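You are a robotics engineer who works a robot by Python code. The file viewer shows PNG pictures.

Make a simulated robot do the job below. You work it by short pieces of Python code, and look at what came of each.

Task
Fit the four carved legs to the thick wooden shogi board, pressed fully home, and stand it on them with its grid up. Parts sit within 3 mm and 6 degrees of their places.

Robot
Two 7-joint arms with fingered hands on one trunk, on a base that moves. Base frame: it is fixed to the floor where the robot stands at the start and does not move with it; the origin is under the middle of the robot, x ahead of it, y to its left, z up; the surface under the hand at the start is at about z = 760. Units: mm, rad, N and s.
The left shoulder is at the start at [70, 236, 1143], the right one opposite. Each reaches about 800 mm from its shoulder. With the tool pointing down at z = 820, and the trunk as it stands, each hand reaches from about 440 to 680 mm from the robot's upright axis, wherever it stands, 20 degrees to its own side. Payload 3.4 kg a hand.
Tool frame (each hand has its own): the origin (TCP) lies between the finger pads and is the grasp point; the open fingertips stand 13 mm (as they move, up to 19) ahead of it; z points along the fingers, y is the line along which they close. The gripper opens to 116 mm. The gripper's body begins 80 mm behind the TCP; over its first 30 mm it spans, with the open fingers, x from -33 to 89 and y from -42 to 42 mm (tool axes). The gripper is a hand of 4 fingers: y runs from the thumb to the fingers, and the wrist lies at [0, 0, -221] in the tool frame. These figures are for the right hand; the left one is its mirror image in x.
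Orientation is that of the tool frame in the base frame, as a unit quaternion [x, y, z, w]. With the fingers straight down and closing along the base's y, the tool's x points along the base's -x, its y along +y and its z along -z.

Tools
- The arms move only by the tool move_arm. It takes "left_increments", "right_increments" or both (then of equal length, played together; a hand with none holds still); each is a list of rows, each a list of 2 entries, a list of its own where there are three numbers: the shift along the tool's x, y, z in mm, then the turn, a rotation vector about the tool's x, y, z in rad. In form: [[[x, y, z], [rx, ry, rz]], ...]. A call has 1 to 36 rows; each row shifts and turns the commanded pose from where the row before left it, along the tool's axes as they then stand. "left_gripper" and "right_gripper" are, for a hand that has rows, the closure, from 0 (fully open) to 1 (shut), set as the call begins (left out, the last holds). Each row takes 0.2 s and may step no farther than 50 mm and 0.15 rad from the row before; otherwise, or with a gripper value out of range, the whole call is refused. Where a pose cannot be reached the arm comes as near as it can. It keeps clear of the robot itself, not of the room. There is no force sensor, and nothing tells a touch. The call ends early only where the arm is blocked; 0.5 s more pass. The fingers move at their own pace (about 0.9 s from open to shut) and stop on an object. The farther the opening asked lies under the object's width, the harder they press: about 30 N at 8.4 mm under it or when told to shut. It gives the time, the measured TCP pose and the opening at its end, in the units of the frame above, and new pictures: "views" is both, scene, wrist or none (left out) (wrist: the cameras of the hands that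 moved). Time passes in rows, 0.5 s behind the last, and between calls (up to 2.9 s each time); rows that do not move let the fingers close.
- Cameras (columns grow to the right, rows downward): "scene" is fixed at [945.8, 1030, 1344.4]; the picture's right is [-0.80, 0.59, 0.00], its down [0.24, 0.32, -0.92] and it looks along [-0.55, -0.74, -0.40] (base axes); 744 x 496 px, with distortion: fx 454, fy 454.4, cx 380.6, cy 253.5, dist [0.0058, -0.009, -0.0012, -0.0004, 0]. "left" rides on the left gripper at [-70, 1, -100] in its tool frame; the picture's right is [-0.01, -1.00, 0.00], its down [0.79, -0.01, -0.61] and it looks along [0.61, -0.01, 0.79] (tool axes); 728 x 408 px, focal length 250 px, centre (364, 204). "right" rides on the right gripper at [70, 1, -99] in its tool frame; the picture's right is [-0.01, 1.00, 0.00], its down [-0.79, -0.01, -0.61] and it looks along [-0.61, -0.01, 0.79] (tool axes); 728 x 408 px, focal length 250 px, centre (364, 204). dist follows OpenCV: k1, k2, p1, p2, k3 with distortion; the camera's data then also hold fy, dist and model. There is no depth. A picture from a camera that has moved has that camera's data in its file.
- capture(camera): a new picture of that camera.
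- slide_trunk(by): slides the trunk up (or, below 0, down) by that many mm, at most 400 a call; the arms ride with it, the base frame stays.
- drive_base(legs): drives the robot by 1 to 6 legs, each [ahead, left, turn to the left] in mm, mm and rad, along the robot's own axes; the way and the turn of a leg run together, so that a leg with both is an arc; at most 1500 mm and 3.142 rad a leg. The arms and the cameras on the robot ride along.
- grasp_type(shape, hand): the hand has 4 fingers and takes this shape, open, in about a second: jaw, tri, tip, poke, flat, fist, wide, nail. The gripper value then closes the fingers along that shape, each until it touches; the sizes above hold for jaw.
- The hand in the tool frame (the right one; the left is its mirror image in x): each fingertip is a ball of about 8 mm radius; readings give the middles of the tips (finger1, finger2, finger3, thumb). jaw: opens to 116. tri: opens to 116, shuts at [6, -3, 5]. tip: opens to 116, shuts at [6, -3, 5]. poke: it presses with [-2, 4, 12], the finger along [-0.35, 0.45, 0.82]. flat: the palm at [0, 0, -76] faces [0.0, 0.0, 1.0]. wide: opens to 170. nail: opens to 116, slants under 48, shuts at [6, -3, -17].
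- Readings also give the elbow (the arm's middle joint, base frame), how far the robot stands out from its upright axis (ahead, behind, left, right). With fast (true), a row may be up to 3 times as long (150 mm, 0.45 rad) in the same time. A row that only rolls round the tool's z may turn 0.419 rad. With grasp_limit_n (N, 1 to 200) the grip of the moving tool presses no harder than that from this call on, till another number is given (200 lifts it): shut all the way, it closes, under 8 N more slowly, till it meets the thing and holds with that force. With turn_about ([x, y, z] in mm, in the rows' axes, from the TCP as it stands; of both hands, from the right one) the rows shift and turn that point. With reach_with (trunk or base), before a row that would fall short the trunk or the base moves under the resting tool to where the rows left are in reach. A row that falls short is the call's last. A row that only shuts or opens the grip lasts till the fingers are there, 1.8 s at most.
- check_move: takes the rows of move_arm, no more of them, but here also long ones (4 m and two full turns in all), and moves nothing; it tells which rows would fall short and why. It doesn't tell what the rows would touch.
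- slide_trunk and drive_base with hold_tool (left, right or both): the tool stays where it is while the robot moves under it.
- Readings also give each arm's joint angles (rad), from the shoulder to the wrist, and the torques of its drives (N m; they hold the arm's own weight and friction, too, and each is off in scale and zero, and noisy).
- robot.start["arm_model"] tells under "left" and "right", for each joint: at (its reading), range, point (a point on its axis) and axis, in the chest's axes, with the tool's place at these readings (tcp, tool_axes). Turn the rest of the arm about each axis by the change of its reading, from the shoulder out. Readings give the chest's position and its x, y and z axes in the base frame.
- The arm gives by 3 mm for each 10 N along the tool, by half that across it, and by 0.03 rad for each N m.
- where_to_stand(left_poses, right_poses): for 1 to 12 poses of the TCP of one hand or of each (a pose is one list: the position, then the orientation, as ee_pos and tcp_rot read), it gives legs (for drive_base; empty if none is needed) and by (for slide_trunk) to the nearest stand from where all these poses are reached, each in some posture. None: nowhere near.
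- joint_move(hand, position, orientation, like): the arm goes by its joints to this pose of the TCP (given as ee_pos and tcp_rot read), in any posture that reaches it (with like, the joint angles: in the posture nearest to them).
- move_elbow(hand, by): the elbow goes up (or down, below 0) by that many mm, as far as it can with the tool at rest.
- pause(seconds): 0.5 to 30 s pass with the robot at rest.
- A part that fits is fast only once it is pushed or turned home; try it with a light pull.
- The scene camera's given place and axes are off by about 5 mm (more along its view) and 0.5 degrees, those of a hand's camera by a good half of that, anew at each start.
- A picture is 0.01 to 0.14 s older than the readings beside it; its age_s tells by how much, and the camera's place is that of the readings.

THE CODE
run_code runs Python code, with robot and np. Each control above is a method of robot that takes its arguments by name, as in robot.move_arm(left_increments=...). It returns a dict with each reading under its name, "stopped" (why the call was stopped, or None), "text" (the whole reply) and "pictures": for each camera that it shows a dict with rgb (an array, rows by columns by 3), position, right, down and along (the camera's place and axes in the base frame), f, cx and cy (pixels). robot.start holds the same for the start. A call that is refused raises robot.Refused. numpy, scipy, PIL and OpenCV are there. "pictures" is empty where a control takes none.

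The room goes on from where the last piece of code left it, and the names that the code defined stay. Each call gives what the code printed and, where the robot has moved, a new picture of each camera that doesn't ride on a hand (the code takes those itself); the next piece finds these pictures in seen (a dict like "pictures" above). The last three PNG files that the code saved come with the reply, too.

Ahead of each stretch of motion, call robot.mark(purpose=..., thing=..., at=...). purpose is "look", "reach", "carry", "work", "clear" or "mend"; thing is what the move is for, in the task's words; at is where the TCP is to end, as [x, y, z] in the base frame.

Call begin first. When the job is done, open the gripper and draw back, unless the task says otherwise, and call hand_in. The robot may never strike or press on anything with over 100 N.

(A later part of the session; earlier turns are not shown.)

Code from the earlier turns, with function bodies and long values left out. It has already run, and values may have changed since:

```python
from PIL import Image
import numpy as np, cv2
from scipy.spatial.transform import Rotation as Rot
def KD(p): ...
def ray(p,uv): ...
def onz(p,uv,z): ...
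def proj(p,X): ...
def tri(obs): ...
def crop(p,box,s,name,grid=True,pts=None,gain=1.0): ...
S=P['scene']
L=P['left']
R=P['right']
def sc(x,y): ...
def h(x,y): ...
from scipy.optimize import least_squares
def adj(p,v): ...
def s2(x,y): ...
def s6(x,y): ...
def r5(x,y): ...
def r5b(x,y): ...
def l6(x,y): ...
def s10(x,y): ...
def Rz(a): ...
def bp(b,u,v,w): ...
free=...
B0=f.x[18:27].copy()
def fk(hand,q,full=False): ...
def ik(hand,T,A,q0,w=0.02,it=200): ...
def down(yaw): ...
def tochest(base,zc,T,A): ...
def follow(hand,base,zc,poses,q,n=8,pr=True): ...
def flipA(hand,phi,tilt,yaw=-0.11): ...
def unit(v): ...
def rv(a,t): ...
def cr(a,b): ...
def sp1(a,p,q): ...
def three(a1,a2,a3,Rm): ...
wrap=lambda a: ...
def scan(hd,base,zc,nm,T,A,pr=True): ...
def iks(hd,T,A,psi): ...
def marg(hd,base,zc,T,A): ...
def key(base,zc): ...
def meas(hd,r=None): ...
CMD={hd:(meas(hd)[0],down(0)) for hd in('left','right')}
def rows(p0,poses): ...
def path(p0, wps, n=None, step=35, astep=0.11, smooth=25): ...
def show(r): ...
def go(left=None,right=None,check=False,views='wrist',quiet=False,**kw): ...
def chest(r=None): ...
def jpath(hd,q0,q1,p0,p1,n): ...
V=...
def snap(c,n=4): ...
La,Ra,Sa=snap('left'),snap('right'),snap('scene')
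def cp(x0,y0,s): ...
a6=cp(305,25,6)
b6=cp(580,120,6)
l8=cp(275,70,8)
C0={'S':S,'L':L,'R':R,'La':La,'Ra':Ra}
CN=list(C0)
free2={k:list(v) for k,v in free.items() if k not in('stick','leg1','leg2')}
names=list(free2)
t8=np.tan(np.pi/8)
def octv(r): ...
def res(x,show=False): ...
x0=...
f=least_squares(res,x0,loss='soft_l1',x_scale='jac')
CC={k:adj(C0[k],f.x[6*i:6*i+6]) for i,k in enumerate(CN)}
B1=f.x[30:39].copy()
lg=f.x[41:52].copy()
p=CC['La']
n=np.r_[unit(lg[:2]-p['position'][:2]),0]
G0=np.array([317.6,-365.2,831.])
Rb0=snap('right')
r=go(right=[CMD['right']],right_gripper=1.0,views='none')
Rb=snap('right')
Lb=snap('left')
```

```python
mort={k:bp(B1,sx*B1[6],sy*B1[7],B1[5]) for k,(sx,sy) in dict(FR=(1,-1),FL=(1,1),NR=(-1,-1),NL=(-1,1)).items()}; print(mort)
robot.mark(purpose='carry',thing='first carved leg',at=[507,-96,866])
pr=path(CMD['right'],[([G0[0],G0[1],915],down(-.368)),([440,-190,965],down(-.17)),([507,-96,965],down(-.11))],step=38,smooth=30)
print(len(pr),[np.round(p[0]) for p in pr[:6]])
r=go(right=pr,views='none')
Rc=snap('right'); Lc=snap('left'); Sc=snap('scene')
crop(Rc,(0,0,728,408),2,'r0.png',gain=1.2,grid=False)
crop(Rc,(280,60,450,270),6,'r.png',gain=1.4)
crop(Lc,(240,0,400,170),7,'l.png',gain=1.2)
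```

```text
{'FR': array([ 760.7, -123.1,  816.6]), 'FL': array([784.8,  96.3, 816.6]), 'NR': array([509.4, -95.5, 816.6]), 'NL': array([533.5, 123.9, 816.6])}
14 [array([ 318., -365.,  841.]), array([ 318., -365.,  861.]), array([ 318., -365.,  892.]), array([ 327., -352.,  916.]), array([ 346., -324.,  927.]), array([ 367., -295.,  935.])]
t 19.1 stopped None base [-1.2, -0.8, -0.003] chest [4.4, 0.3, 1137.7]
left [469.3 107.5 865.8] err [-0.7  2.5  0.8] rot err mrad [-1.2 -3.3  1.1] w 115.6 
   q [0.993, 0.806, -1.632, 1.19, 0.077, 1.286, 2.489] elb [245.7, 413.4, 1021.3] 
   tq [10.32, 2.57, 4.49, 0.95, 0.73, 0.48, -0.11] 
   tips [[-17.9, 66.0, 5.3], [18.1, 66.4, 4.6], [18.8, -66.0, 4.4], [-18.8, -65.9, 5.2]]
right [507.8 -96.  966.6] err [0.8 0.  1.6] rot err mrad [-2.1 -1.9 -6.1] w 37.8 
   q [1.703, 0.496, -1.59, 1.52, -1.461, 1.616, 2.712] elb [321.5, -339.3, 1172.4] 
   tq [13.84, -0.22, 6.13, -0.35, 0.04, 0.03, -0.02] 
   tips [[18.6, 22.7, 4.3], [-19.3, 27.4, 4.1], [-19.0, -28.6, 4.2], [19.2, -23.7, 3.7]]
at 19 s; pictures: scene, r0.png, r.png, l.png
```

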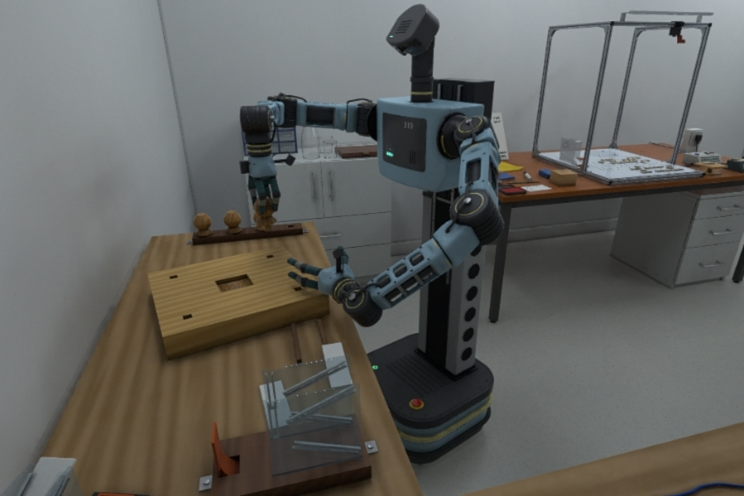

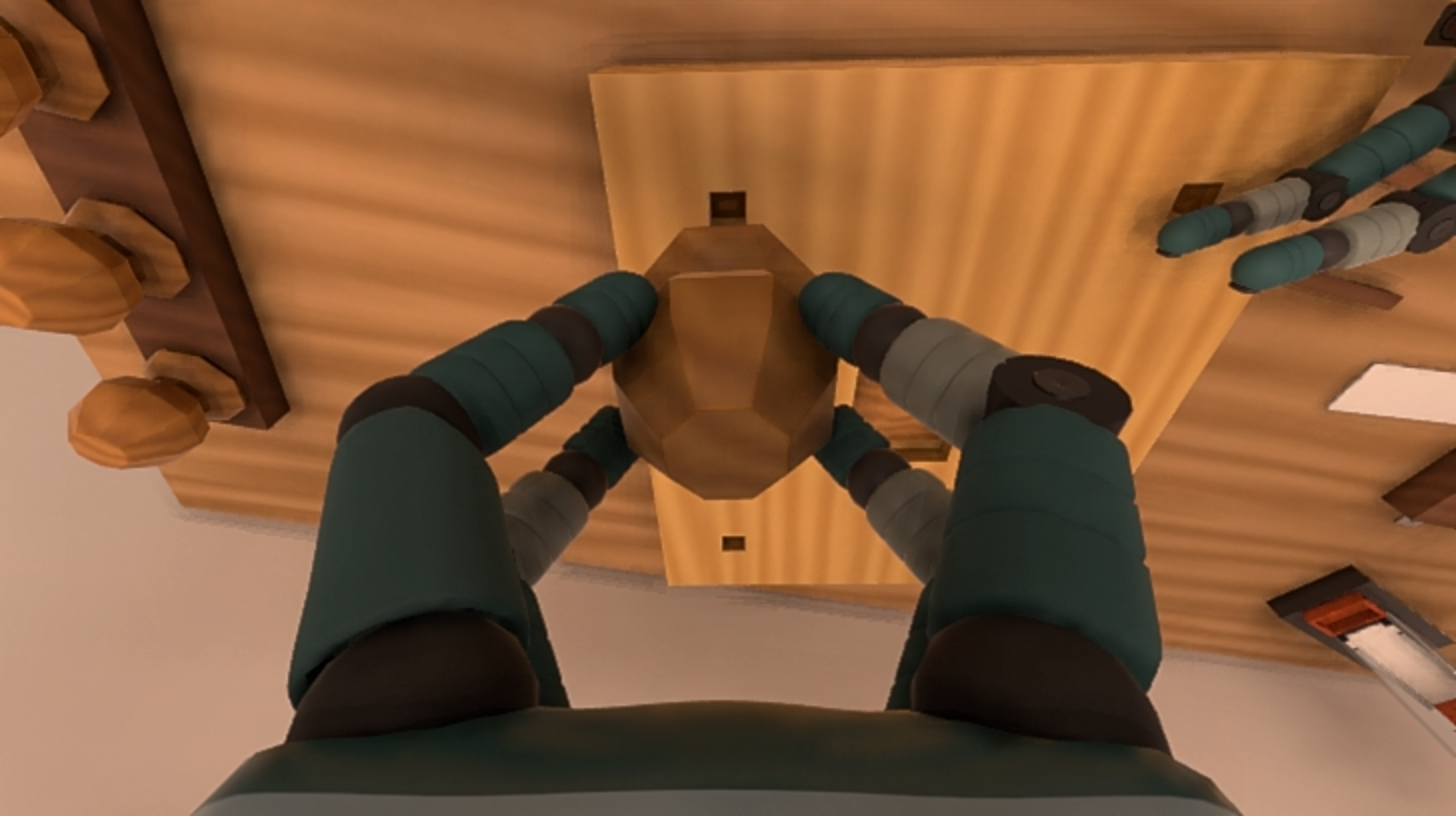

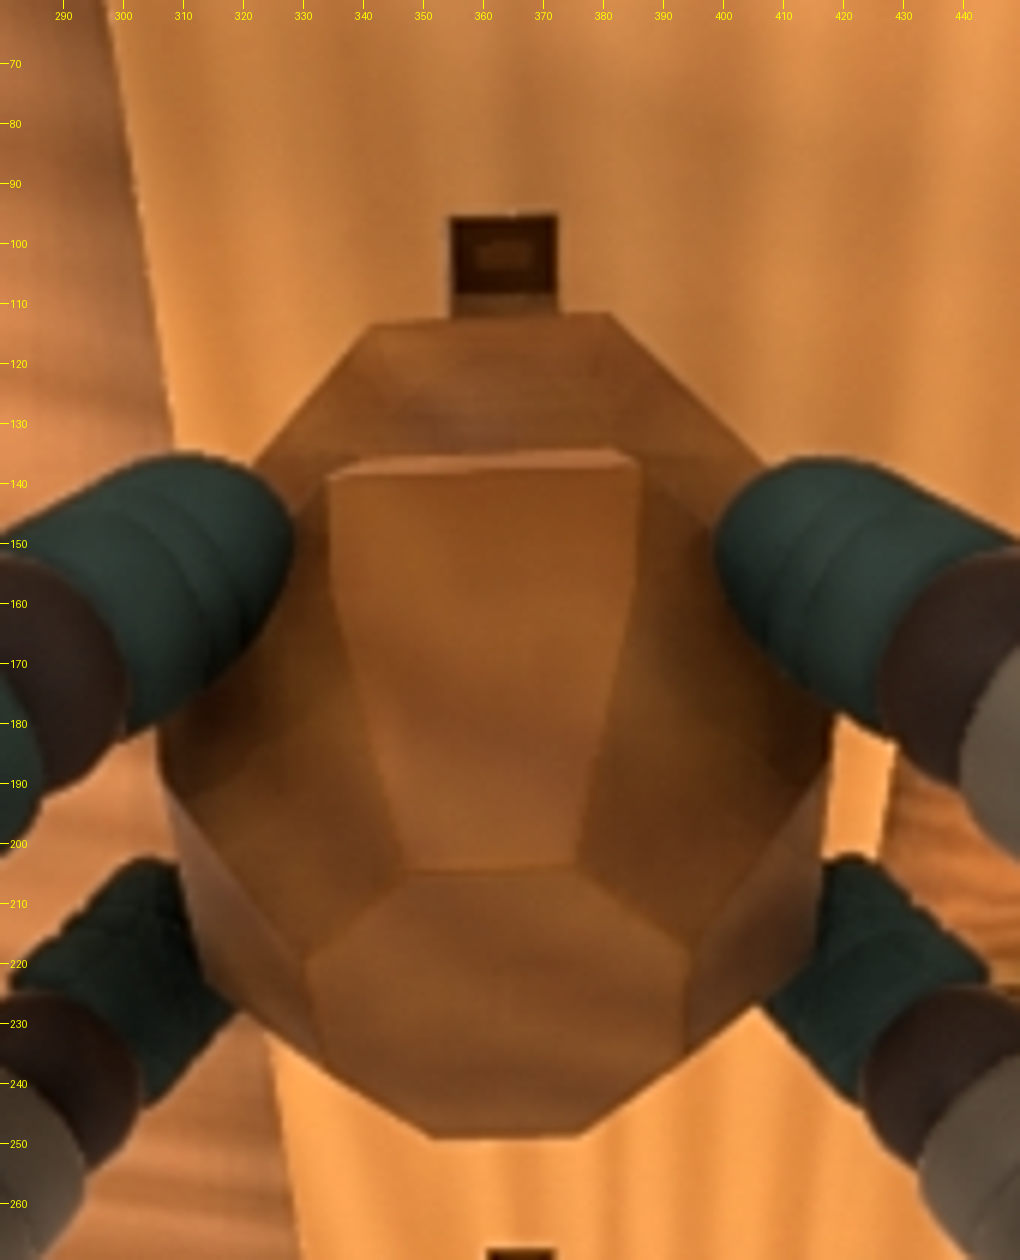

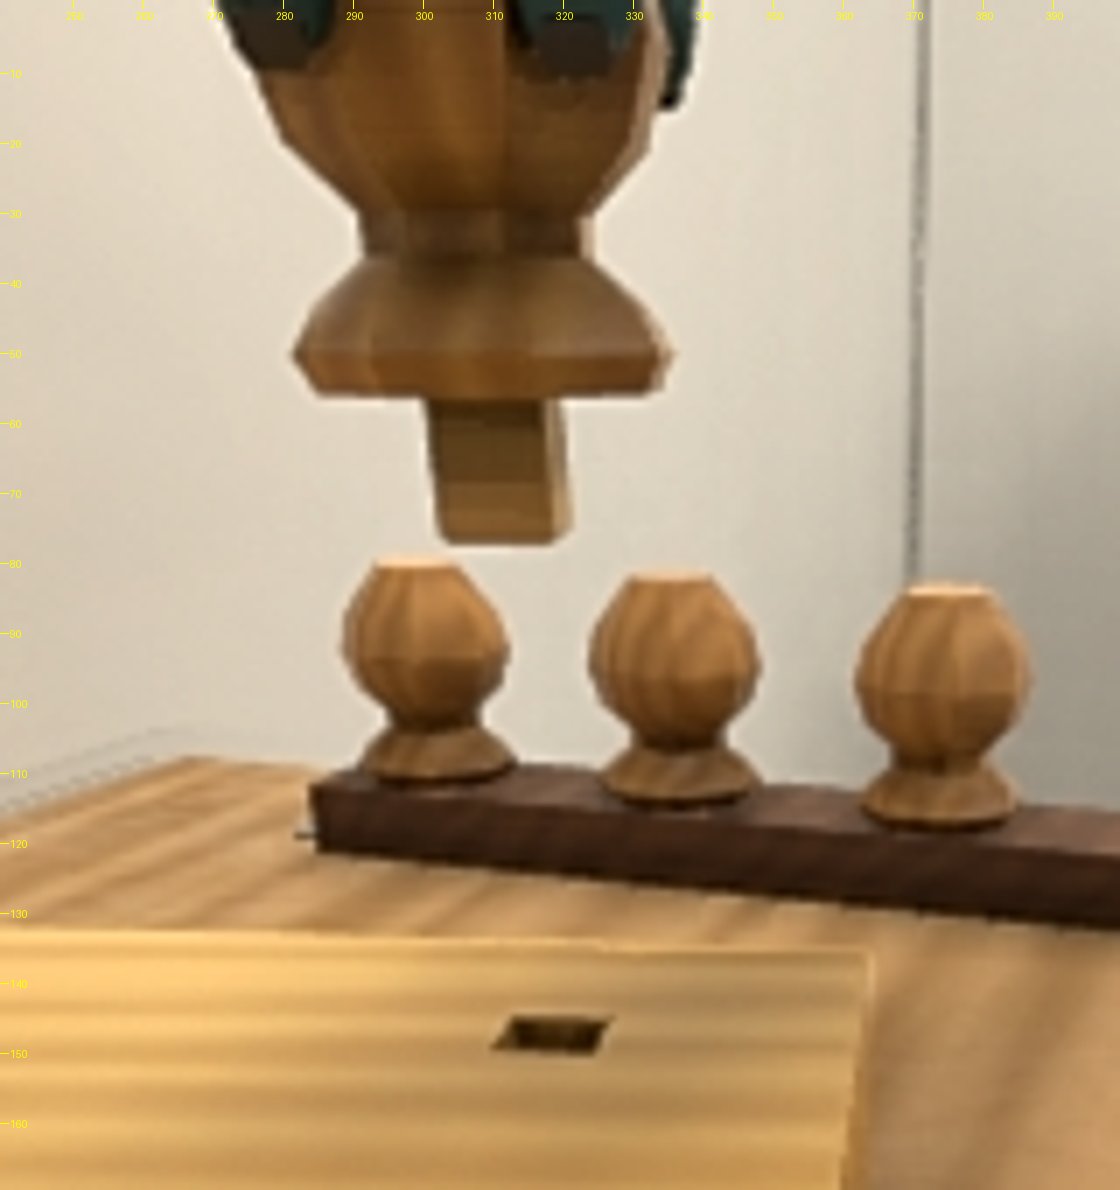

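```python
from scipy.ndimage import map_coordinates, gaussian_filter, binary_dilation
def pj(p,X):
    X=np.atleast_2d(X)-p['position']; z=X@p['along']
    if 'dist' in p: return proj(p,X+p['position'])
    return np.stack([p['cx']+p['f']*(X@p['right'])/z,p['cy']+p['f']*(X@p['down'])/z],1)
def sq(a): return np.array([(-a,-a),(-a,a),(a,a),(a,-a)])
LS0=np.array([0,5,16,22,31,42,56,70, 24,26.5,15,15,23.5,27.4,24,12.7, 8.7,22,1.5])
def leg_geo(s):
    rings=[np.c_[octv(s[8+i]),np.full(8,s[i] if i else 0)] for i in range(8)]
    ten=[np.c_[sq(s[16]-s[18]),np.full(4,-s[17])],np.c_[sq(s[16]),np.full(4,-s[17]+s[18])],np.c_[sq(s[16]),np.full(4,0.)]]
    E=[];pieces=[]
    for rs in(rings,ten):
        n=len(rs[0])
        for i,rg in enumerate(rs):
            if not(rs is ten and i>0): E+=[(rg[j],rg[(j+1)%n]) for j in range(n)]
            if i: E+=[(rs[i-1][j],rg[j]) for j in range(n)]; pieces.append(np.r_[rs[i-1],rg])
    return np.array(E),pieces
from scipy.spatial import ConvexHull
def hidden(o,X,hulls):
    d=X-o; Ln=np.linalg.norm(d,axis=1); hid=np.zeros(len(X),bool)
    for H in hulls:
        num=-(H[:,:3]@o+H[:,3]+0.05); den=d@H[:,:3].T
        with np.errstate(divide='ignore',invalid='ignore'): t=num/den
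        t0=np.where(den<0,t,-1e9).max(1); t1=np.where(den>0,t,1e9).min(1)
        hid|=(t0<t1)&(t0<1-0.4/Ln)&(t1>0)
    return hid
def xf(pose,X): return X@Rot.from_rotvec(pose[3:6]).as_matrix().T+pose[:3]
BS0=np.array([182.2,167.1,126.4,110.4,9.25,56.9])
def board_geo(s):
    a,c,mx,my,hh,T=s; E=[]
    def rect(x,y,u,v):
        P_=[(x-u,y-v,0),(x-u,y+v,0),(x+u,y+v,0),(x+u,y-v,0)]; return [(P_[j],P_[(j+1)%4]) for j in range(4)]
    E+=rect(0,0,a,c)
    for sx in(1,-1):
        for sy in(1,-1): E+=rect(sx*mx,sy*my,hh,hh)
    return np.array(E,float)
def handmask(p,cam):
    a=gaussian_filter(p['rgb'].astype(float),(1,1,0))+3
    if cam=='right': m=(a[...,1]/a[...,0]>0.85)|((a[...,2]/a[...,0]>0.52)&(a[...,0]<135))
    elif cam=='left': m=(a[...,1]/a[...,0]>0.98)|((a[...,2]/a[...,0]>0.7)&(a[...,0]<110))
    else: m=(a[...,1]/a[...,0]>1.02)
    m=cv2.morphologyEx(m.astype(np.uint8),cv2.MORPH_OPEN,np.ones((3,3),np.uint8))>0
    return binary_dilation(m,iterations=3)
def match(p,img,mask,E,hulls,rng,thr=5,sp=2.0,mg=1.5):
    # E: (n,2,3) world edges -> samples (edge idx, t, normal, found point, weight)
    idx=[];tt=[]
    for i,(a,b) in enumerate(E):
        if (a-p['position'])@p['along']<20 and (b-p['position'])@p['along']<20: continue
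        if min((a-p['position'])@p['along'],(b-p['position'])@p['along'])<20: Ln=300
        else:
            uv=pj(p,np.array([a,b])); Ln=np.linalg.norm(uv[1]-uv[0])
        if Ln<2*mg+.5: continue
        n=int(min(80,max(1,(Ln-2*mg)/sp))); idx+=[i]*n; tt+=list((mg+(np.arange(n)+.5)/n*(Ln-2*mg))/Ln)
    idx=np.array(idx,int);tt=np.array(tt); X=E[idx,0]+(E[idx,1]-E[idx,0])*tt[:,None]
    ok=((X-p['position'])@p['along']>30)
    uv=pj(p,X); dv=pj(p,X+(E[idx,1]-E[idx,0])*1e-3)-uv; dv/=np.linalg.norm(dv,axis=1)[:,None]; nv=np.c_[-dv[:,1],dv[:,0]]
    Hh,Ww=mask.shape; ok&=(uv[:,0]>rng+2)&(uv[:,0]<Ww-rng-3)&(uv[:,1]>rng+2)&(uv[:,1]<Hh-rng-3)
    ok&=~hidden(p['position'],X,hulls)
    ok[ok]&=~mask[uv[ok,1].round().astype(int),uv[ok,0].round().astype(int)]
    idx,tt,uv,nv,dv=idx[ok],tt[ok],uv[ok],nv[ok],dv[ok]
    s=np.arange(-rng-.5,rng+.51,.125); prof=0
    for o in(-.7,0,.7):
        Q=uv[:,None]+nv[:,None]*s[None,:,None]+o*dv[:,None]
        prof=prof+np.stack([map_coordinates(img[c],[Q[...,1],Q[...,0]],order=3,prefilter=False,mode='nearest') for c in range(3)],-1)/3
    g=np.linalg.norm(prof[:,8:]-prof[:,:-8],axis=2); s=s[4:-4]
    k=g.argmax(1); gm=g.max(1); ok=(k>0)&(k<len(s)-1)&(gm>thr)
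    return dict(i=idx[ok],t=tt[ok],n=nv[ok],q=(uv+nv*s[k][:,None])[ok],w=np.clip(gm[ok]/20,.25,1))
from scipy.ndimage import spline_filter
def prep(p,cam):
    if 'img' not in p:
        p['img']=[spline_filter(gaussian_filter(p['rgb'][...,c].astype(float),0.4)) for c in range(3)]; p['mask']=handmask(p,cam); p['cam']=cam
    return p
def eres(p,E,m):
    X=E[m['i'],0]+(E[m['i'],1]-E[m['i'],0])*m['t'][:,None]
    return ((pj(p,X)-m['q'])*m['n']).sum(1)*m['w']
def overlay(p,box,s,name,Es=(),ms=(),hulls=(),gain=1.3):
    from PIL import ImageDraw
    crop(p,box,s,name,gain=gain); im=Image.open(name); d=ImageDraw.Draw(im)
    for E in Es:
        t=np.linspace(0,1,40); X=(E[:,None,0]+(E[:,None,1]-E[:,None,0])*t[None,:,None]).reshape(-1,3)
        X=X[((X-p['position'])@p['along']>20)]; X=X[~hidden(p['position'],X,hulls)]
        for u,v in pj(p,X): d.point(((u+.5-box[0])*s,(v+.5-box[1])*s),fill=(0,255,255))
    for m in ms:
        for u,v in m['q']: x=(u+.5-box[0])*s;y=(v+.5-box[1])*s; d.ellipse([x-1,y-1,x+1,y+1],fill=(255,0,255))
    im.save(name)
BP=np.r_[B1[0],B1[1],B1[8]+B1[5],0,0,B1[2]]
prep(Rc,'right');prep(Lc,'left')
T,A=meas('right')
def leghulls(pose,s): return [ConvexHull(xf(pose,pc)).equations for pc in leg_geo(s)[1]]
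lp0=np.r_[T+A@[-3,0,48],0,0,-.11+.05]
Rc1=adj(Rc,np.r_[0,0,-1.5,-.003,.001,-.003]); Lc1=adj(Lc,np.r_[-4.4,2.5,2.3,-.002,.004,-.006])
H=leghulls(lp0,LS0); Es=[xf(lp0,leg_geo(LS0)[0]),xf(BP,board_geo(BS0))]
overlay(Rc1,(280,20,450,310),5,'r.png',Es,hulls=H); overlay(Lc1,(240,0,400,170),7,'l.png',Es,hulls=H)
Image.fromarray(np.vstack([Rc['rgb']*(1-.6*Rc['mask'][...,None])+[0,0,150]*Rc['mask'][...,None],Lc['rgb']*(1-.6*Lc['mask'][...,None])+[0,0,150]*Lc['mask'][...,None]]).astype(np.uint8)).save('m.png')
```

```text
at 19 s; pictures: r.png, l.png, m.png
```

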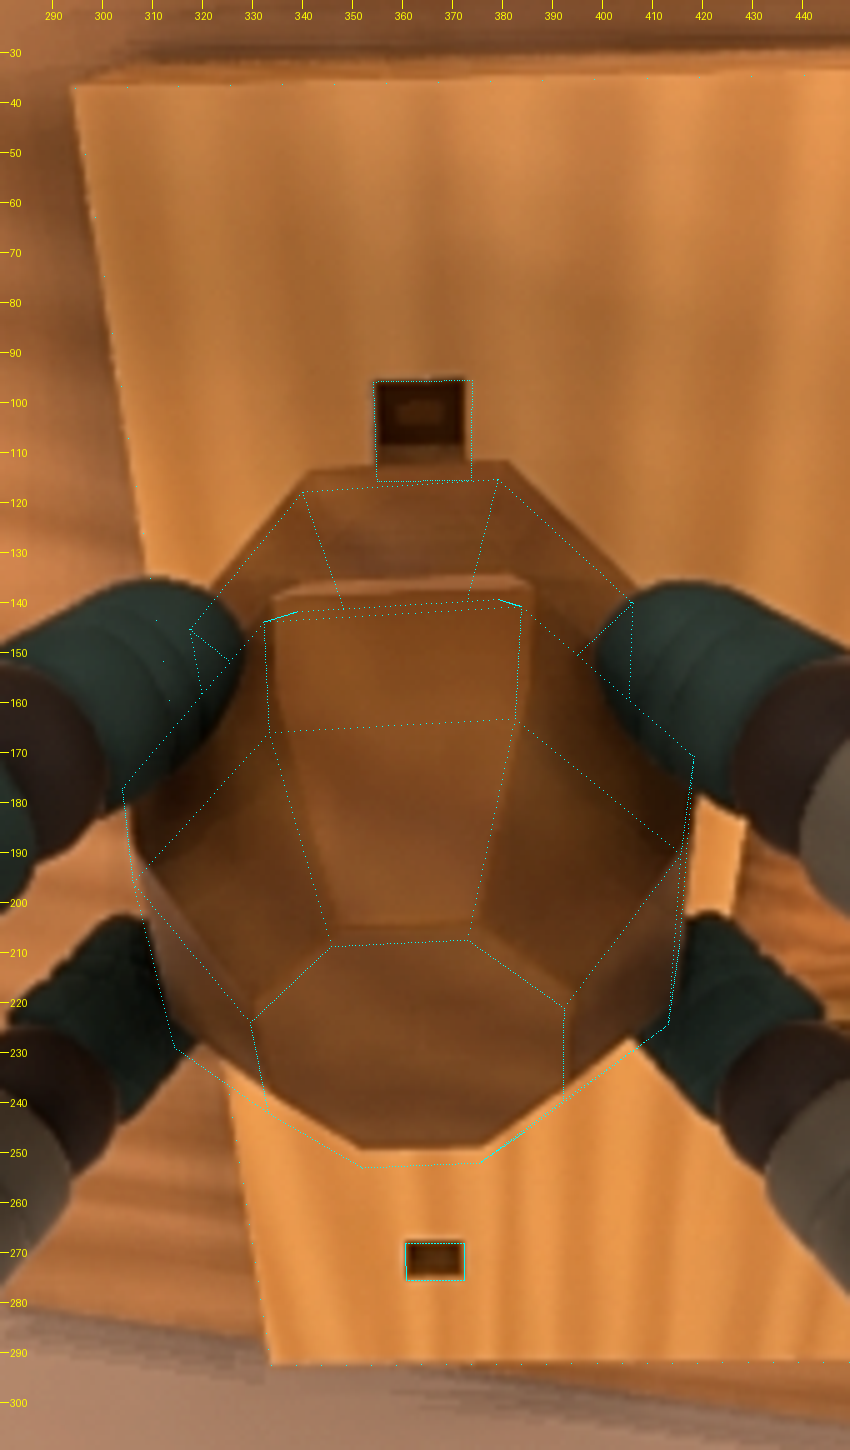

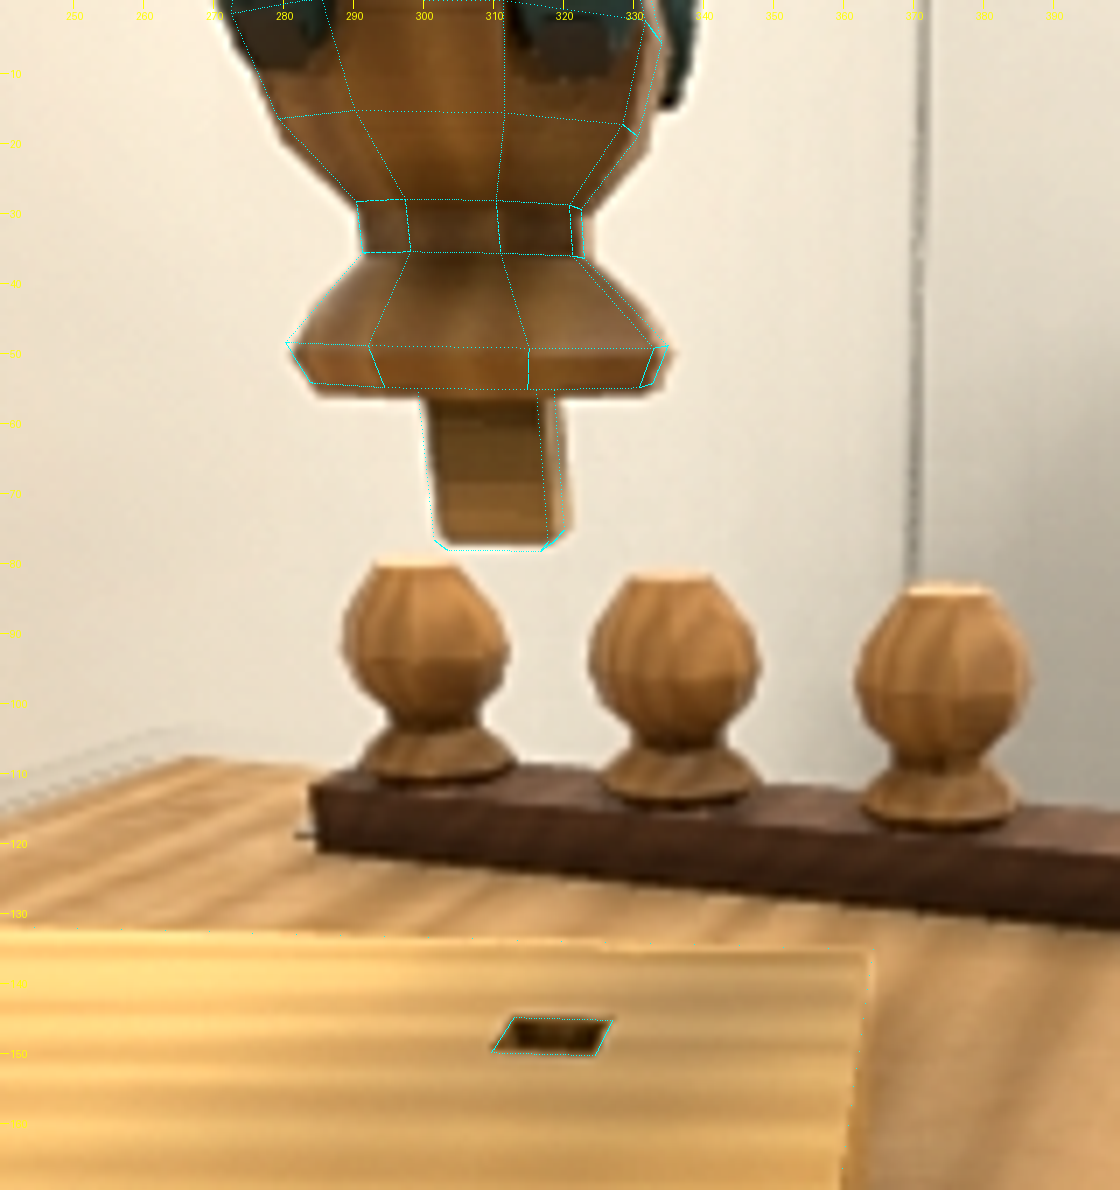

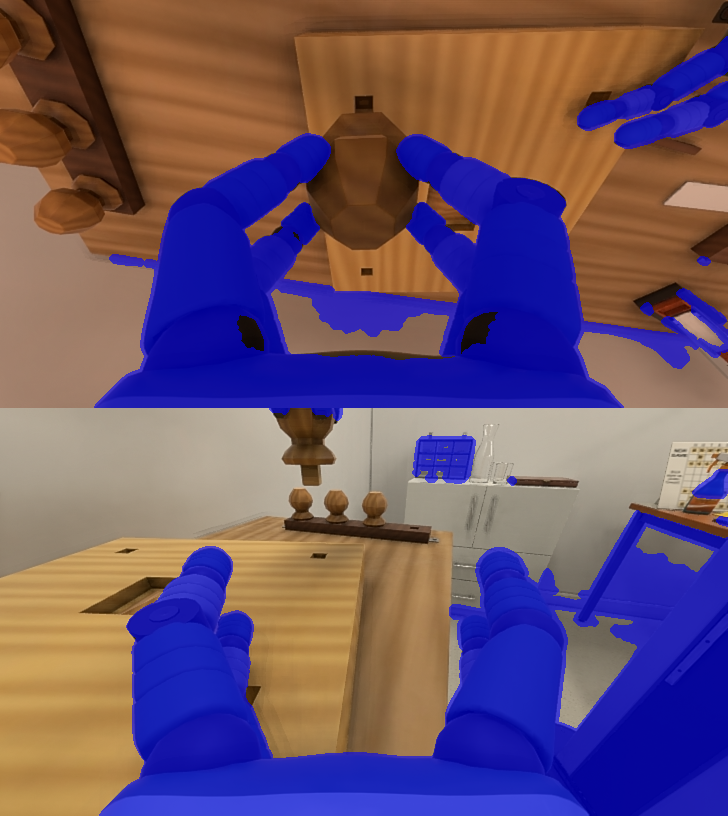

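```python
def fit(views,legs,bs,ls,BP,shape=False,rngs=(4,2.5,1.5,1.2),csig=(3,.006),freeboard=False,lsig=(4,.05)):
    # views: list of (picture, [leg indices], use board)
    nv,nl=len(views),len(legs); legs=np.array(legs,float).reshape(-1,6)
    x=np.zeros(6*nv+6*nl+(25 if shape else 0)+(4 if freeboard else 0))
    def un(x):
        C=[adj(v[0],x[6*i:6*i+6]) for i,v in enumerate(views)]; lp=legs+x[6*nv:6*nv+6*nl].reshape(-1,6); o=6*nv+6*nl
        b=bs+x[o:o+6] if shape else bs; l=ls+x[o+6:o+25] if shape else ls; B=BP.copy()
        if freeboard: B[[0,1,2,5]]+=x[-4:]
        return C,lp,b,l,B
    for rng in rngs:
        C,lp,b,l,B=un(x); M=[]; Hs=[leghulls(q,l) for q in lp]; H=sum(Hs,[]); El=leg_geo(l)[0]; Eb=xf(B,board_geo(b))
        for i,(p,li,ub) in enumerate(views):
            Hh=sum([Hs[j] for j in li],[])
            if ub:
                for k in range(5):
                    m=match(C[i],p['img'],p['mask'],Eb[4*k:4*k+4],Hh,min(rng,2) if k else rng,thr=8,sp=1.5 if k else 3,mg=1.0); m['i']+=4*k; M.append((i,-1,m))
            for j in li: M.append((i,j,match(C[i],p['img'],p['mask'],xf(lp[j],El),Hh,rng,thr=4)))
        M=[m for m in M if len(m[2]['i'])]
        def rs(x):
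            C,lp,b,l,B=un(x); El=leg_geo(l)[0] if shape else El0; Eb=xf(B,board_geo(b)); Ex=[xf(q,El) for q in lp]
            r=[eres(C[i],Eb if j<0 else Ex[j],m)/0.35 for i,j,m in M]
            r.append((x[:6*nv].reshape(-1,6)/np.repeat(csig,3)).ravel()); r.append((x[6*nv:6*nv+6*nl].reshape(-1,6)/np.repeat(lsig,3)).ravel())
            if shape: r.append(x[6*nv+6*nl:6*nv+6*nl+25]/1.0)
            return np.concatenate(r)
        El0=El
        f=least_squares(rs,x,loss='cauchy',f_scale=1.2,x_scale='jac',max_nfev=15); x=f.x
    C,lp,b,l,B=un(x); cov=np.linalg.inv(f.jac.T@f.jac+1e-9*np.eye(len(x)))
    return dict(C=C,lp=lp,bs=b,ls=l,B=B,M=M,x=x,sd=np.sqrt(np.diag(cov)),rms=np.median(np.abs(f.fun))*.35,n=len(f.fun))
for k in('L','La'): prep(CC[k],'left')
for k in('R','Ra'): prep(CC[k],'right')
Rb01=prep(adj(Rb0,np.r_[0,0,-1.5,-.003,.001,-.003]),'right')
lp0=np.r_[T+A@[-1.5,0,48.5],0,0,-.11+.04]
lr=np.r_[lg[0],lg[1],784,0,0,lg[2]]
lr1=np.r_[406.6,-398.4,784,0,0,lg[2]]
F=fit([(Rc1,[0],1),(Lc1,[0,2],1),(CC['Ra'],[1,2],1),(CC['La'],[1,2],1),(Rb01,[1,2],0),(CC['R'],[1,2],1),(CC['L'],[1,2],1)],[lp0,lr,lr1],BS0,LS0,BP,shape=True,rngs=(3,2,1.5,1.2,1.2))
p3=lambda *a:print(*[np.array2string(np.array(v),precision=3) if not isinstance(v,str) else v for v in a])
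p3(F['rms'],F['n']);p3(F['x'][:42].reshape(-1,6));p3(F['lp']);p3(F['sd'][42:48]);p3(F['bs']);p3(F['ls'])
BS,LS=F['bs'],F['ls']
H=leghulls(F['lp'][0],LS); Es=[xf(F['lp'][0],leg_geo(LS)[0]),xf(BP,board_geo(BS))]
overlay(F['C'][0],(280,20,450,310),5,'r.png',Es,[m for i,j,m in F['M'] if i==0],hulls=H); overlay(F['C'][1],(240,0,400,170),7,'l.png',Es,[m for i,j,m in F['M'] if i==1],hulls=H)
```

```text
0.147 3581
[[-0.138  1.423  0.525 -0.001 -0.002 -0.003]
 [-0.127  1.2    0.177  0.    -0.002 -0.001]
 [-0.049  0.561  0.061 -0.001  0.    -0.   ]
 [ 0.059  0.815  0.847  0.001  0.001  0.   ]
 [ 0.173  0.754  0.103  0.002 -0.    -0.001]
 [-0.036  1.14  -0.44  -0.001  0.001 -0.   ]
 [-0.782 -0.012 -0.625 -0.001 -0.003  0.002]]
[[ 509.475  -94.803  917.563    0.       0.008   -0.084]
 [ 318.481 -364.412  783.405   -0.001   -0.      -0.366]
 [ 407.33  -398.379  783.611    0.001   -0.      -0.367]]
[0.303 0.274 0.246 0.001 0.001 0.002]
[182.52  167.08  126.529 110.421   9.081  56.9  ]
[ 0.     5.427 19.174 22.051 29.234 42.27  54.75  70.429 23.285 26.971 14.596 15.235 23.679 27.816 24.905 12.981  8.838 19.954  1.599]
at 19 s; pictures: r.png, l.png
```

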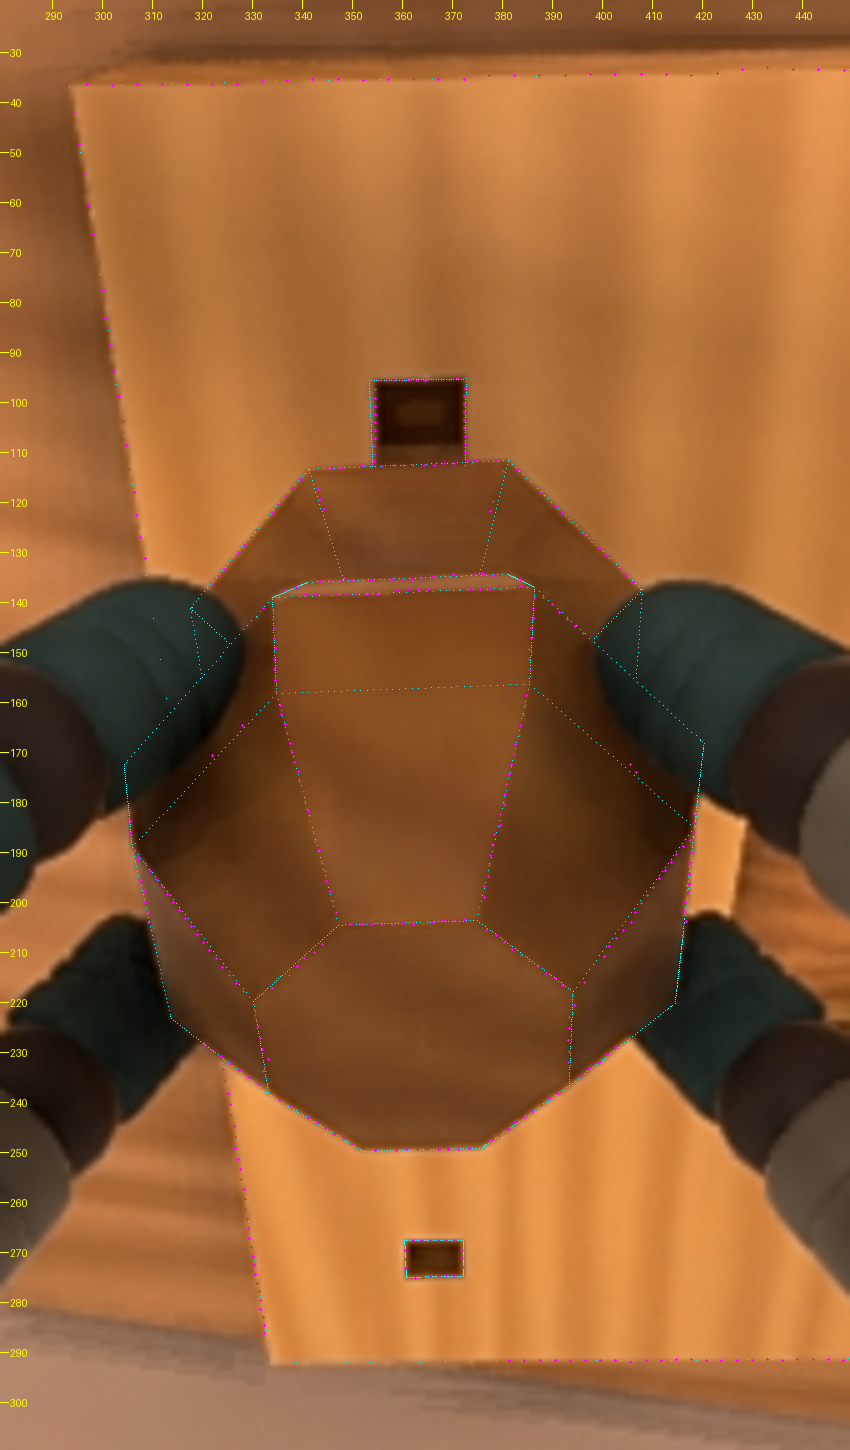

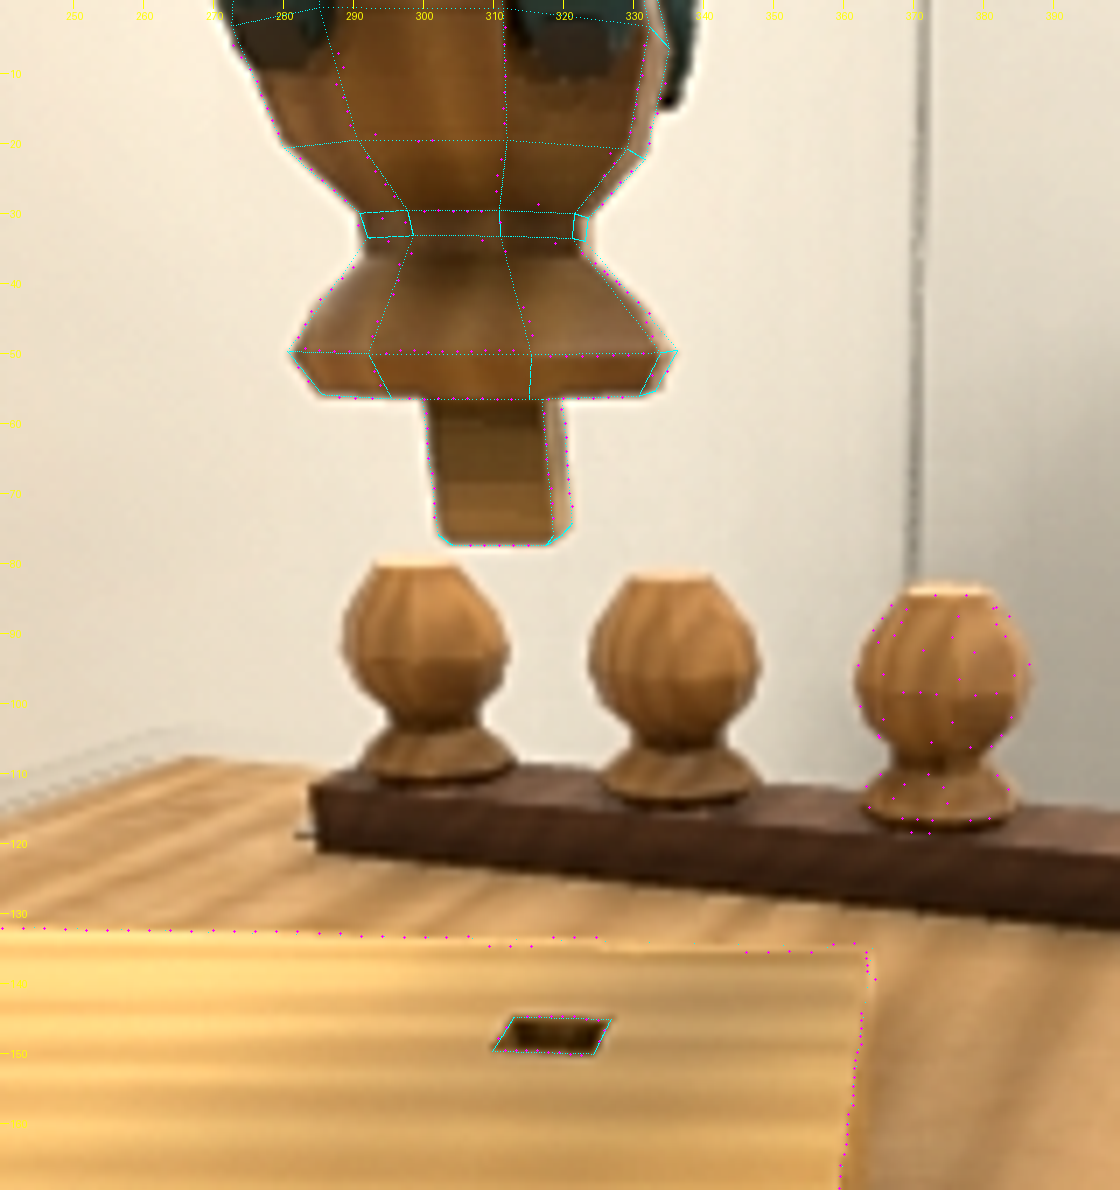

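```python
def mpos(k,B=None):
    B=BP if B is None else B
    sx,sy=dict(FR=(1,-1),FL=(1,1),NR=(-1,-1),NL=(-1,1))[k]; return xf(B,np.array([sx*BS[2],sy*BS[3],0.]))
def relto(lp,k,B=None):
    B=BP if B is None else B
    Rb=Rot.from_rotvec(B[3:]).as_matrix(); Rl=Rot.from_rotvec(lp[3:]).as_matrix(); Rr=Rb.T@Rl
    n=np.round(np.arctan2(Rr[1,0],Rr[0,0])/(np.pi/2)); w=Rot.from_matrix(Rr@Rz(-n*np.pi/2)).as_rotvec()
    return Rb.T@(lp[:3]-mpos(k,B)),Rb.T@(xf(lp,np.array([0,0,-20.]))-mpos(k,B)),w,n
def aim(lp,k,hgt,B=None):
    B=BP if B is None else B
    n=relto(lp,k,B)[3]; Rd=Rot.from_rotvec(B[3:]).as_matrix()@Rz(n*np.pi/2)@Rot.from_rotvec(lp[3:]).as_matrix().T
    T,A=CMD['right']; return mpos(k,B)+[0,0,hgt]+Rd@(T-lp[:3]),Rd@A
def inhand(C,lp):
    Rc_=np.stack([C['right'],C['down'],C['along']],1); return Rc_.T@(lp[:3]-C['position']),Rc_.T@Rot.from_rotvec(lp[3:]).as_matrix()
def outhand(C,ih):
    Rc_=np.stack([C['right'],C['down'],C['along']],1); return np.r_[C['position']+Rc_@ih[0],Rot.from_matrix(Rc_@ih[1]).as_rotvec()]
lp=F['lp'][0]; IH=inhand(F['C'][0],lp)
def corr(C,p): return np.r_[C['position']-p['position'],Rot.from_matrix(np.stack([C[k] for k in('right','down','along')],1)@np.stack([p[k] for k in('right','down','along')],0)).as_rotvec()]
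COR={'right':corr(F['C'][0],Rc),'left':corr(F['C'][1],Lc)}
def look(k,others=(),useleft=True,ov=True,rngs=(4,2.5,1.5,1.2),lp=None,**kw):
    global IH,FF,PR,PL
    PR=prep(snap('right',3),'right'); PL=prep(snap('left',3),'left')
    R_=adj(PR,COR['right']); L_=adj(PL,COR['left']); l0=outhand(R_,IH) if lp is None else lp
    li=list(range(1+len(others)))
    FF=fit([(R_,li,1)]+([(L_,li,1)] if useleft else []),[l0]+list(others),BS,LS,BP,rngs=rngs,**kw)
    lp=FF['lp'][0]; IH=inhand(FF['C'][0],lp); COR['right']=corr(FF['C'][0],PR)
    if useleft: COR['left']=corr(FF['C'][1],PL)
    c,t,w,n=relto(lp,k,FF['B']); nv=1+useleft
    p3('collar',c,'tip',t,'rot',w,'sd',FF['sd'][6*nv:6*nv+3],'rms',FF['rms']); p3('corR',COR['right'],'corL',COR['left'])
    T,A=meas('right'); p3('leg in tool',A.T@(lp[:3]-T),Rot.from_matrix(A.T@Rot.from_rotvec(lp[3:]).as_matrix()@np.diag([-1,1,-1])).as_rotvec())
    if ov:
        H=sum([leghulls(q,LS) for q in FF['lp']],[]); Es=[xf(q,leg_geo(LS)[0]) for q in FF['lp']]+[xf(FF['B'],board_geo(BS))]
        overlay(FF['C'][0],(180,0,550,330),3,'r.png',Es,hulls=H)
        Cl=FF['C'][1] if useleft else L_; u,v=pj(Cl,mpos(k))[0].astype(int); s=int(np.clip(14000/np.linalg.norm(mpos(k)-Cl['position']),35,110))
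        overlay(Cl,(u-s,max(0,v-int(1.5*s)),u+s,v+s//3),900/(2*s),'l.png',Es,hulls=H)
    return lp
robot.mark(purpose='carry',thing='first carved leg',at=[507,-96,889])
tg=aim(lp,'NR',25); print(tg[0])
r=go(right=path(CMD['right'],[tg],n=6),views='none')
lp=look('NR')
```

```text
[506.4 -96.6 889.1]
t 21.1 stopped None base [-1.2, -0.8, -0.003] chest [4.4, 0.4, 1137.7]
left [469.3 107.6 865.8] err [-0.7  2.6  0.8] rot err mrad [-0.1 -2.3  2.1] w 115.6 
   q [0.993, 0.806, -1.632, 1.19, 0.077, 1.286, 2.489] elb [245.7, 413.4, 1021.3] 
   tq [10.1, 2.46, 5.32, 0.71, 0.72, 0.55, -0.01] 
   tips [[-17.9, 66.0, 5.3], [18.1, 66.4, 4.6], [18.8, -66.0, 4.4], [-18.8, -65.9, 5.2]]
right [506.9 -95.5 891. ] err [0.5 1.1 1.9] rot err mrad [ 0.1  0.4 -6.3] w 37.5 
   q [1.583, 0.499, -1.662, 1.541, -1.567, 1.482, 2.751] elb [325.8, -341.3, 1139.7] 
   tq [13.96, -0.7, 5.98, 0.06, 0.03, 0.04, 0.01] 
   tips [[18.6, 22.7, 4.3], [-19.3, 27.4, 4.1], [-19.0, -28.6, 4.2], [19.2, -23.7, 3.7]]
collar [-0.348  0.599 24.161] tip [-0.385  0.567  4.161] rot [-0.002  0.002  0.002] sd [0.074 0.121 0.102] rms 0.155
corR [ 1.495  0.072 -0.259 -0.003  0.001 -0.003] corL [-4.59   3.703  2.523 -0.002  0.002 -0.007]
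leg in tool [-1.576  0.877 50.207] [ 0.002  0.01  -0.035]
at 21 s; pictures: scene, r.png, l.png
```

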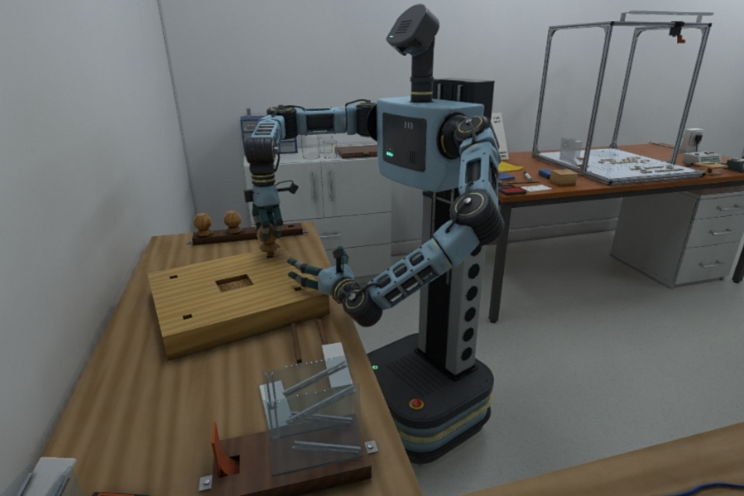

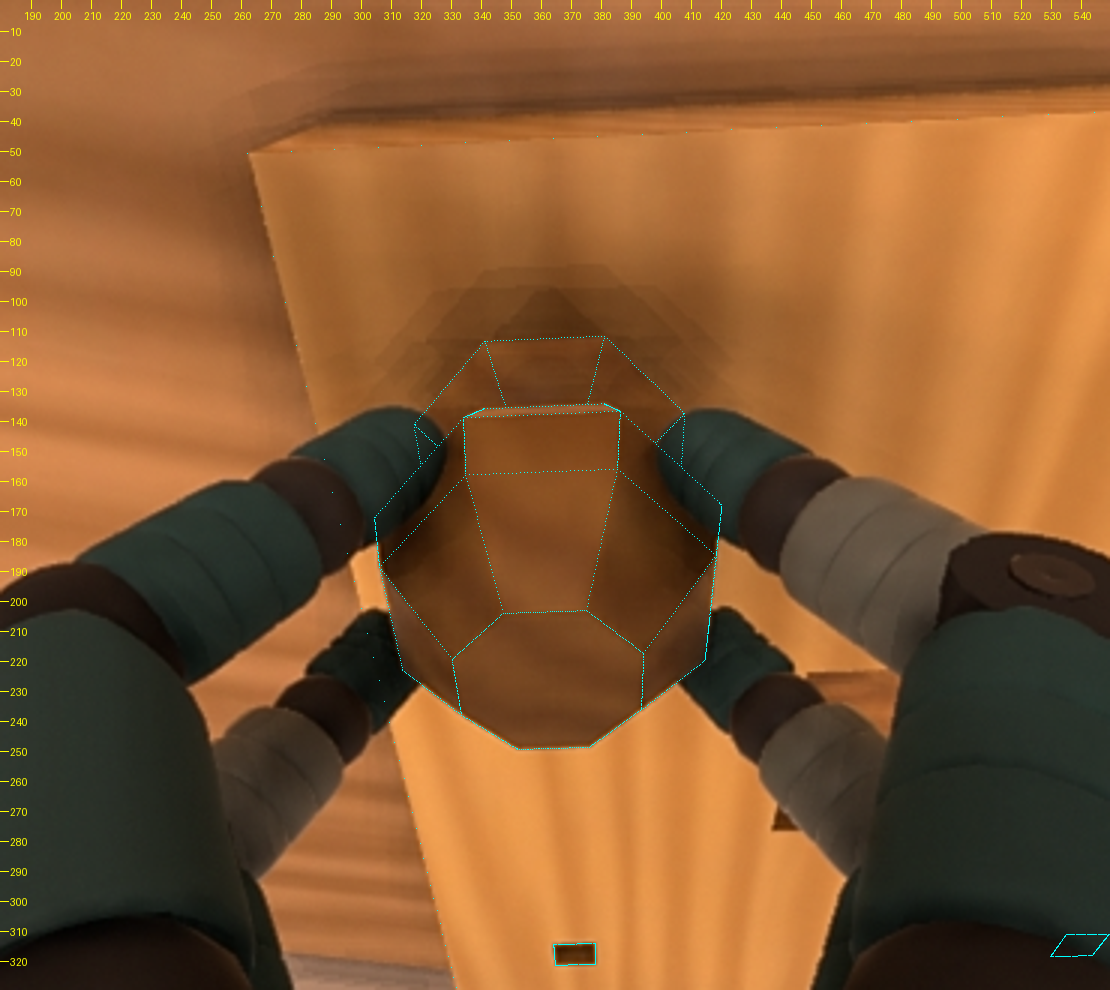

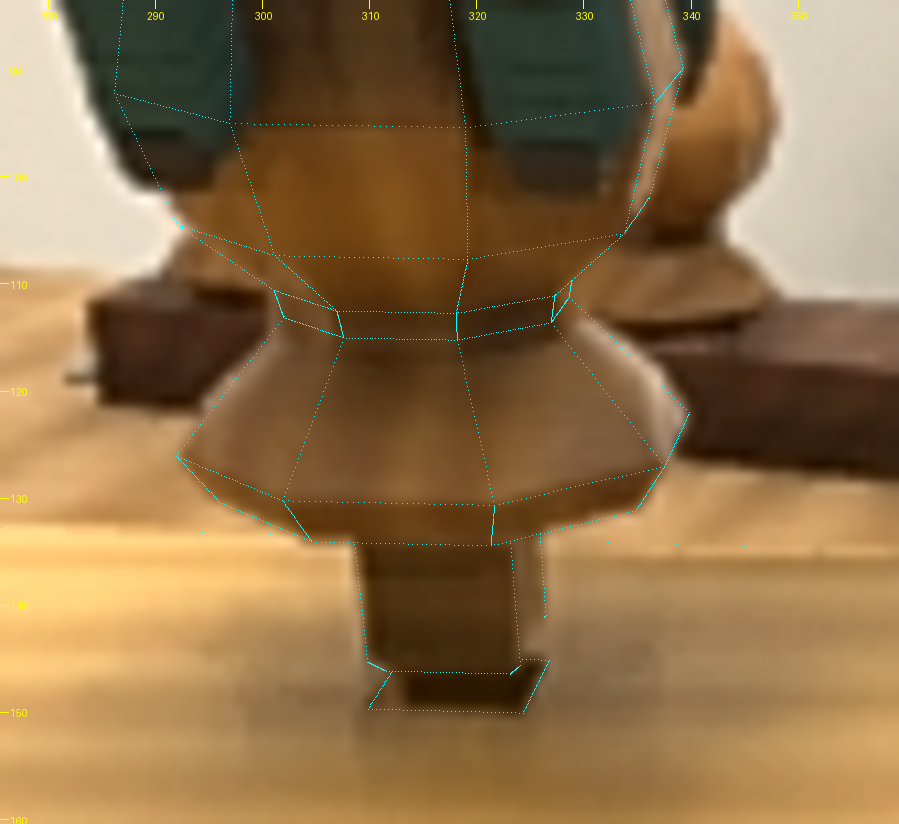

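```python
robot.mark(purpose='work',thing='first carved leg',at=[507,-97,866])
r=go(right=[aim(lp,'NR',hh) for hh in(22.5,20,17,13,9)],views='none')
lp=look('NR')
```

```text
t 22.8 stopped None base [-1.2, -0.8, -0.003] chest [4.2, 0.4, 1137.8]
left [469.2 107.6 865.9] err [-0.8  2.6  0.9] rot err mrad [-0.1 -2.3  2.1] w 115.6 
   q [0.993, 0.806, -1.632, 1.19, 0.077, 1.286, 2.489] elb [245.7, 413.4, 1021.3] 
   tq [10.02, 1.78, 5.01, 0.81, 0.73, 0.56, -0.07] 
   tips [[-17.9, 66.0, 5.3], [18.1, 66.4, 4.6], [18.8, -66.0, 4.4], [-18.8, -65.9, 5.2]]
right [507.6 -95.9 875.7] err [1.1 1.4 1.8] rot err mrad [-1.1  4.4 -3.9] w 37.4 
   q [1.559, 0.496, -1.676, 1.529, -1.587, 1.456, 2.745] elb [324.5, -341.1, 1130.6] 
   tq [13.63, -0.25, 6.09, -0.24, -0.09, -0.04, -0.05] 
   tips [[18.6, 22.7, 4.3], [-19.3, 27.4, 4.1], [-19.0, -28.6, 4.2], [20.4, -22.6, 2.8]]
collar [ 0.437 -0.184  8.826] tip [  0.341  -0.213 -11.174] rot [-0.001  0.005  0.003] sd [0.062 0.098 0.092] rms 0.137
corR [ 1.32   2.961 -1.433 -0.004  0.001 -0.004] corL [-4.511  3.782  2.398 -0.002  0.002 -0.008]
leg in tool [-1.737  0.424 50.239] [ 0.002  0.011 -0.035]
at 23 s; pictures: scene, r.png, l.png
```

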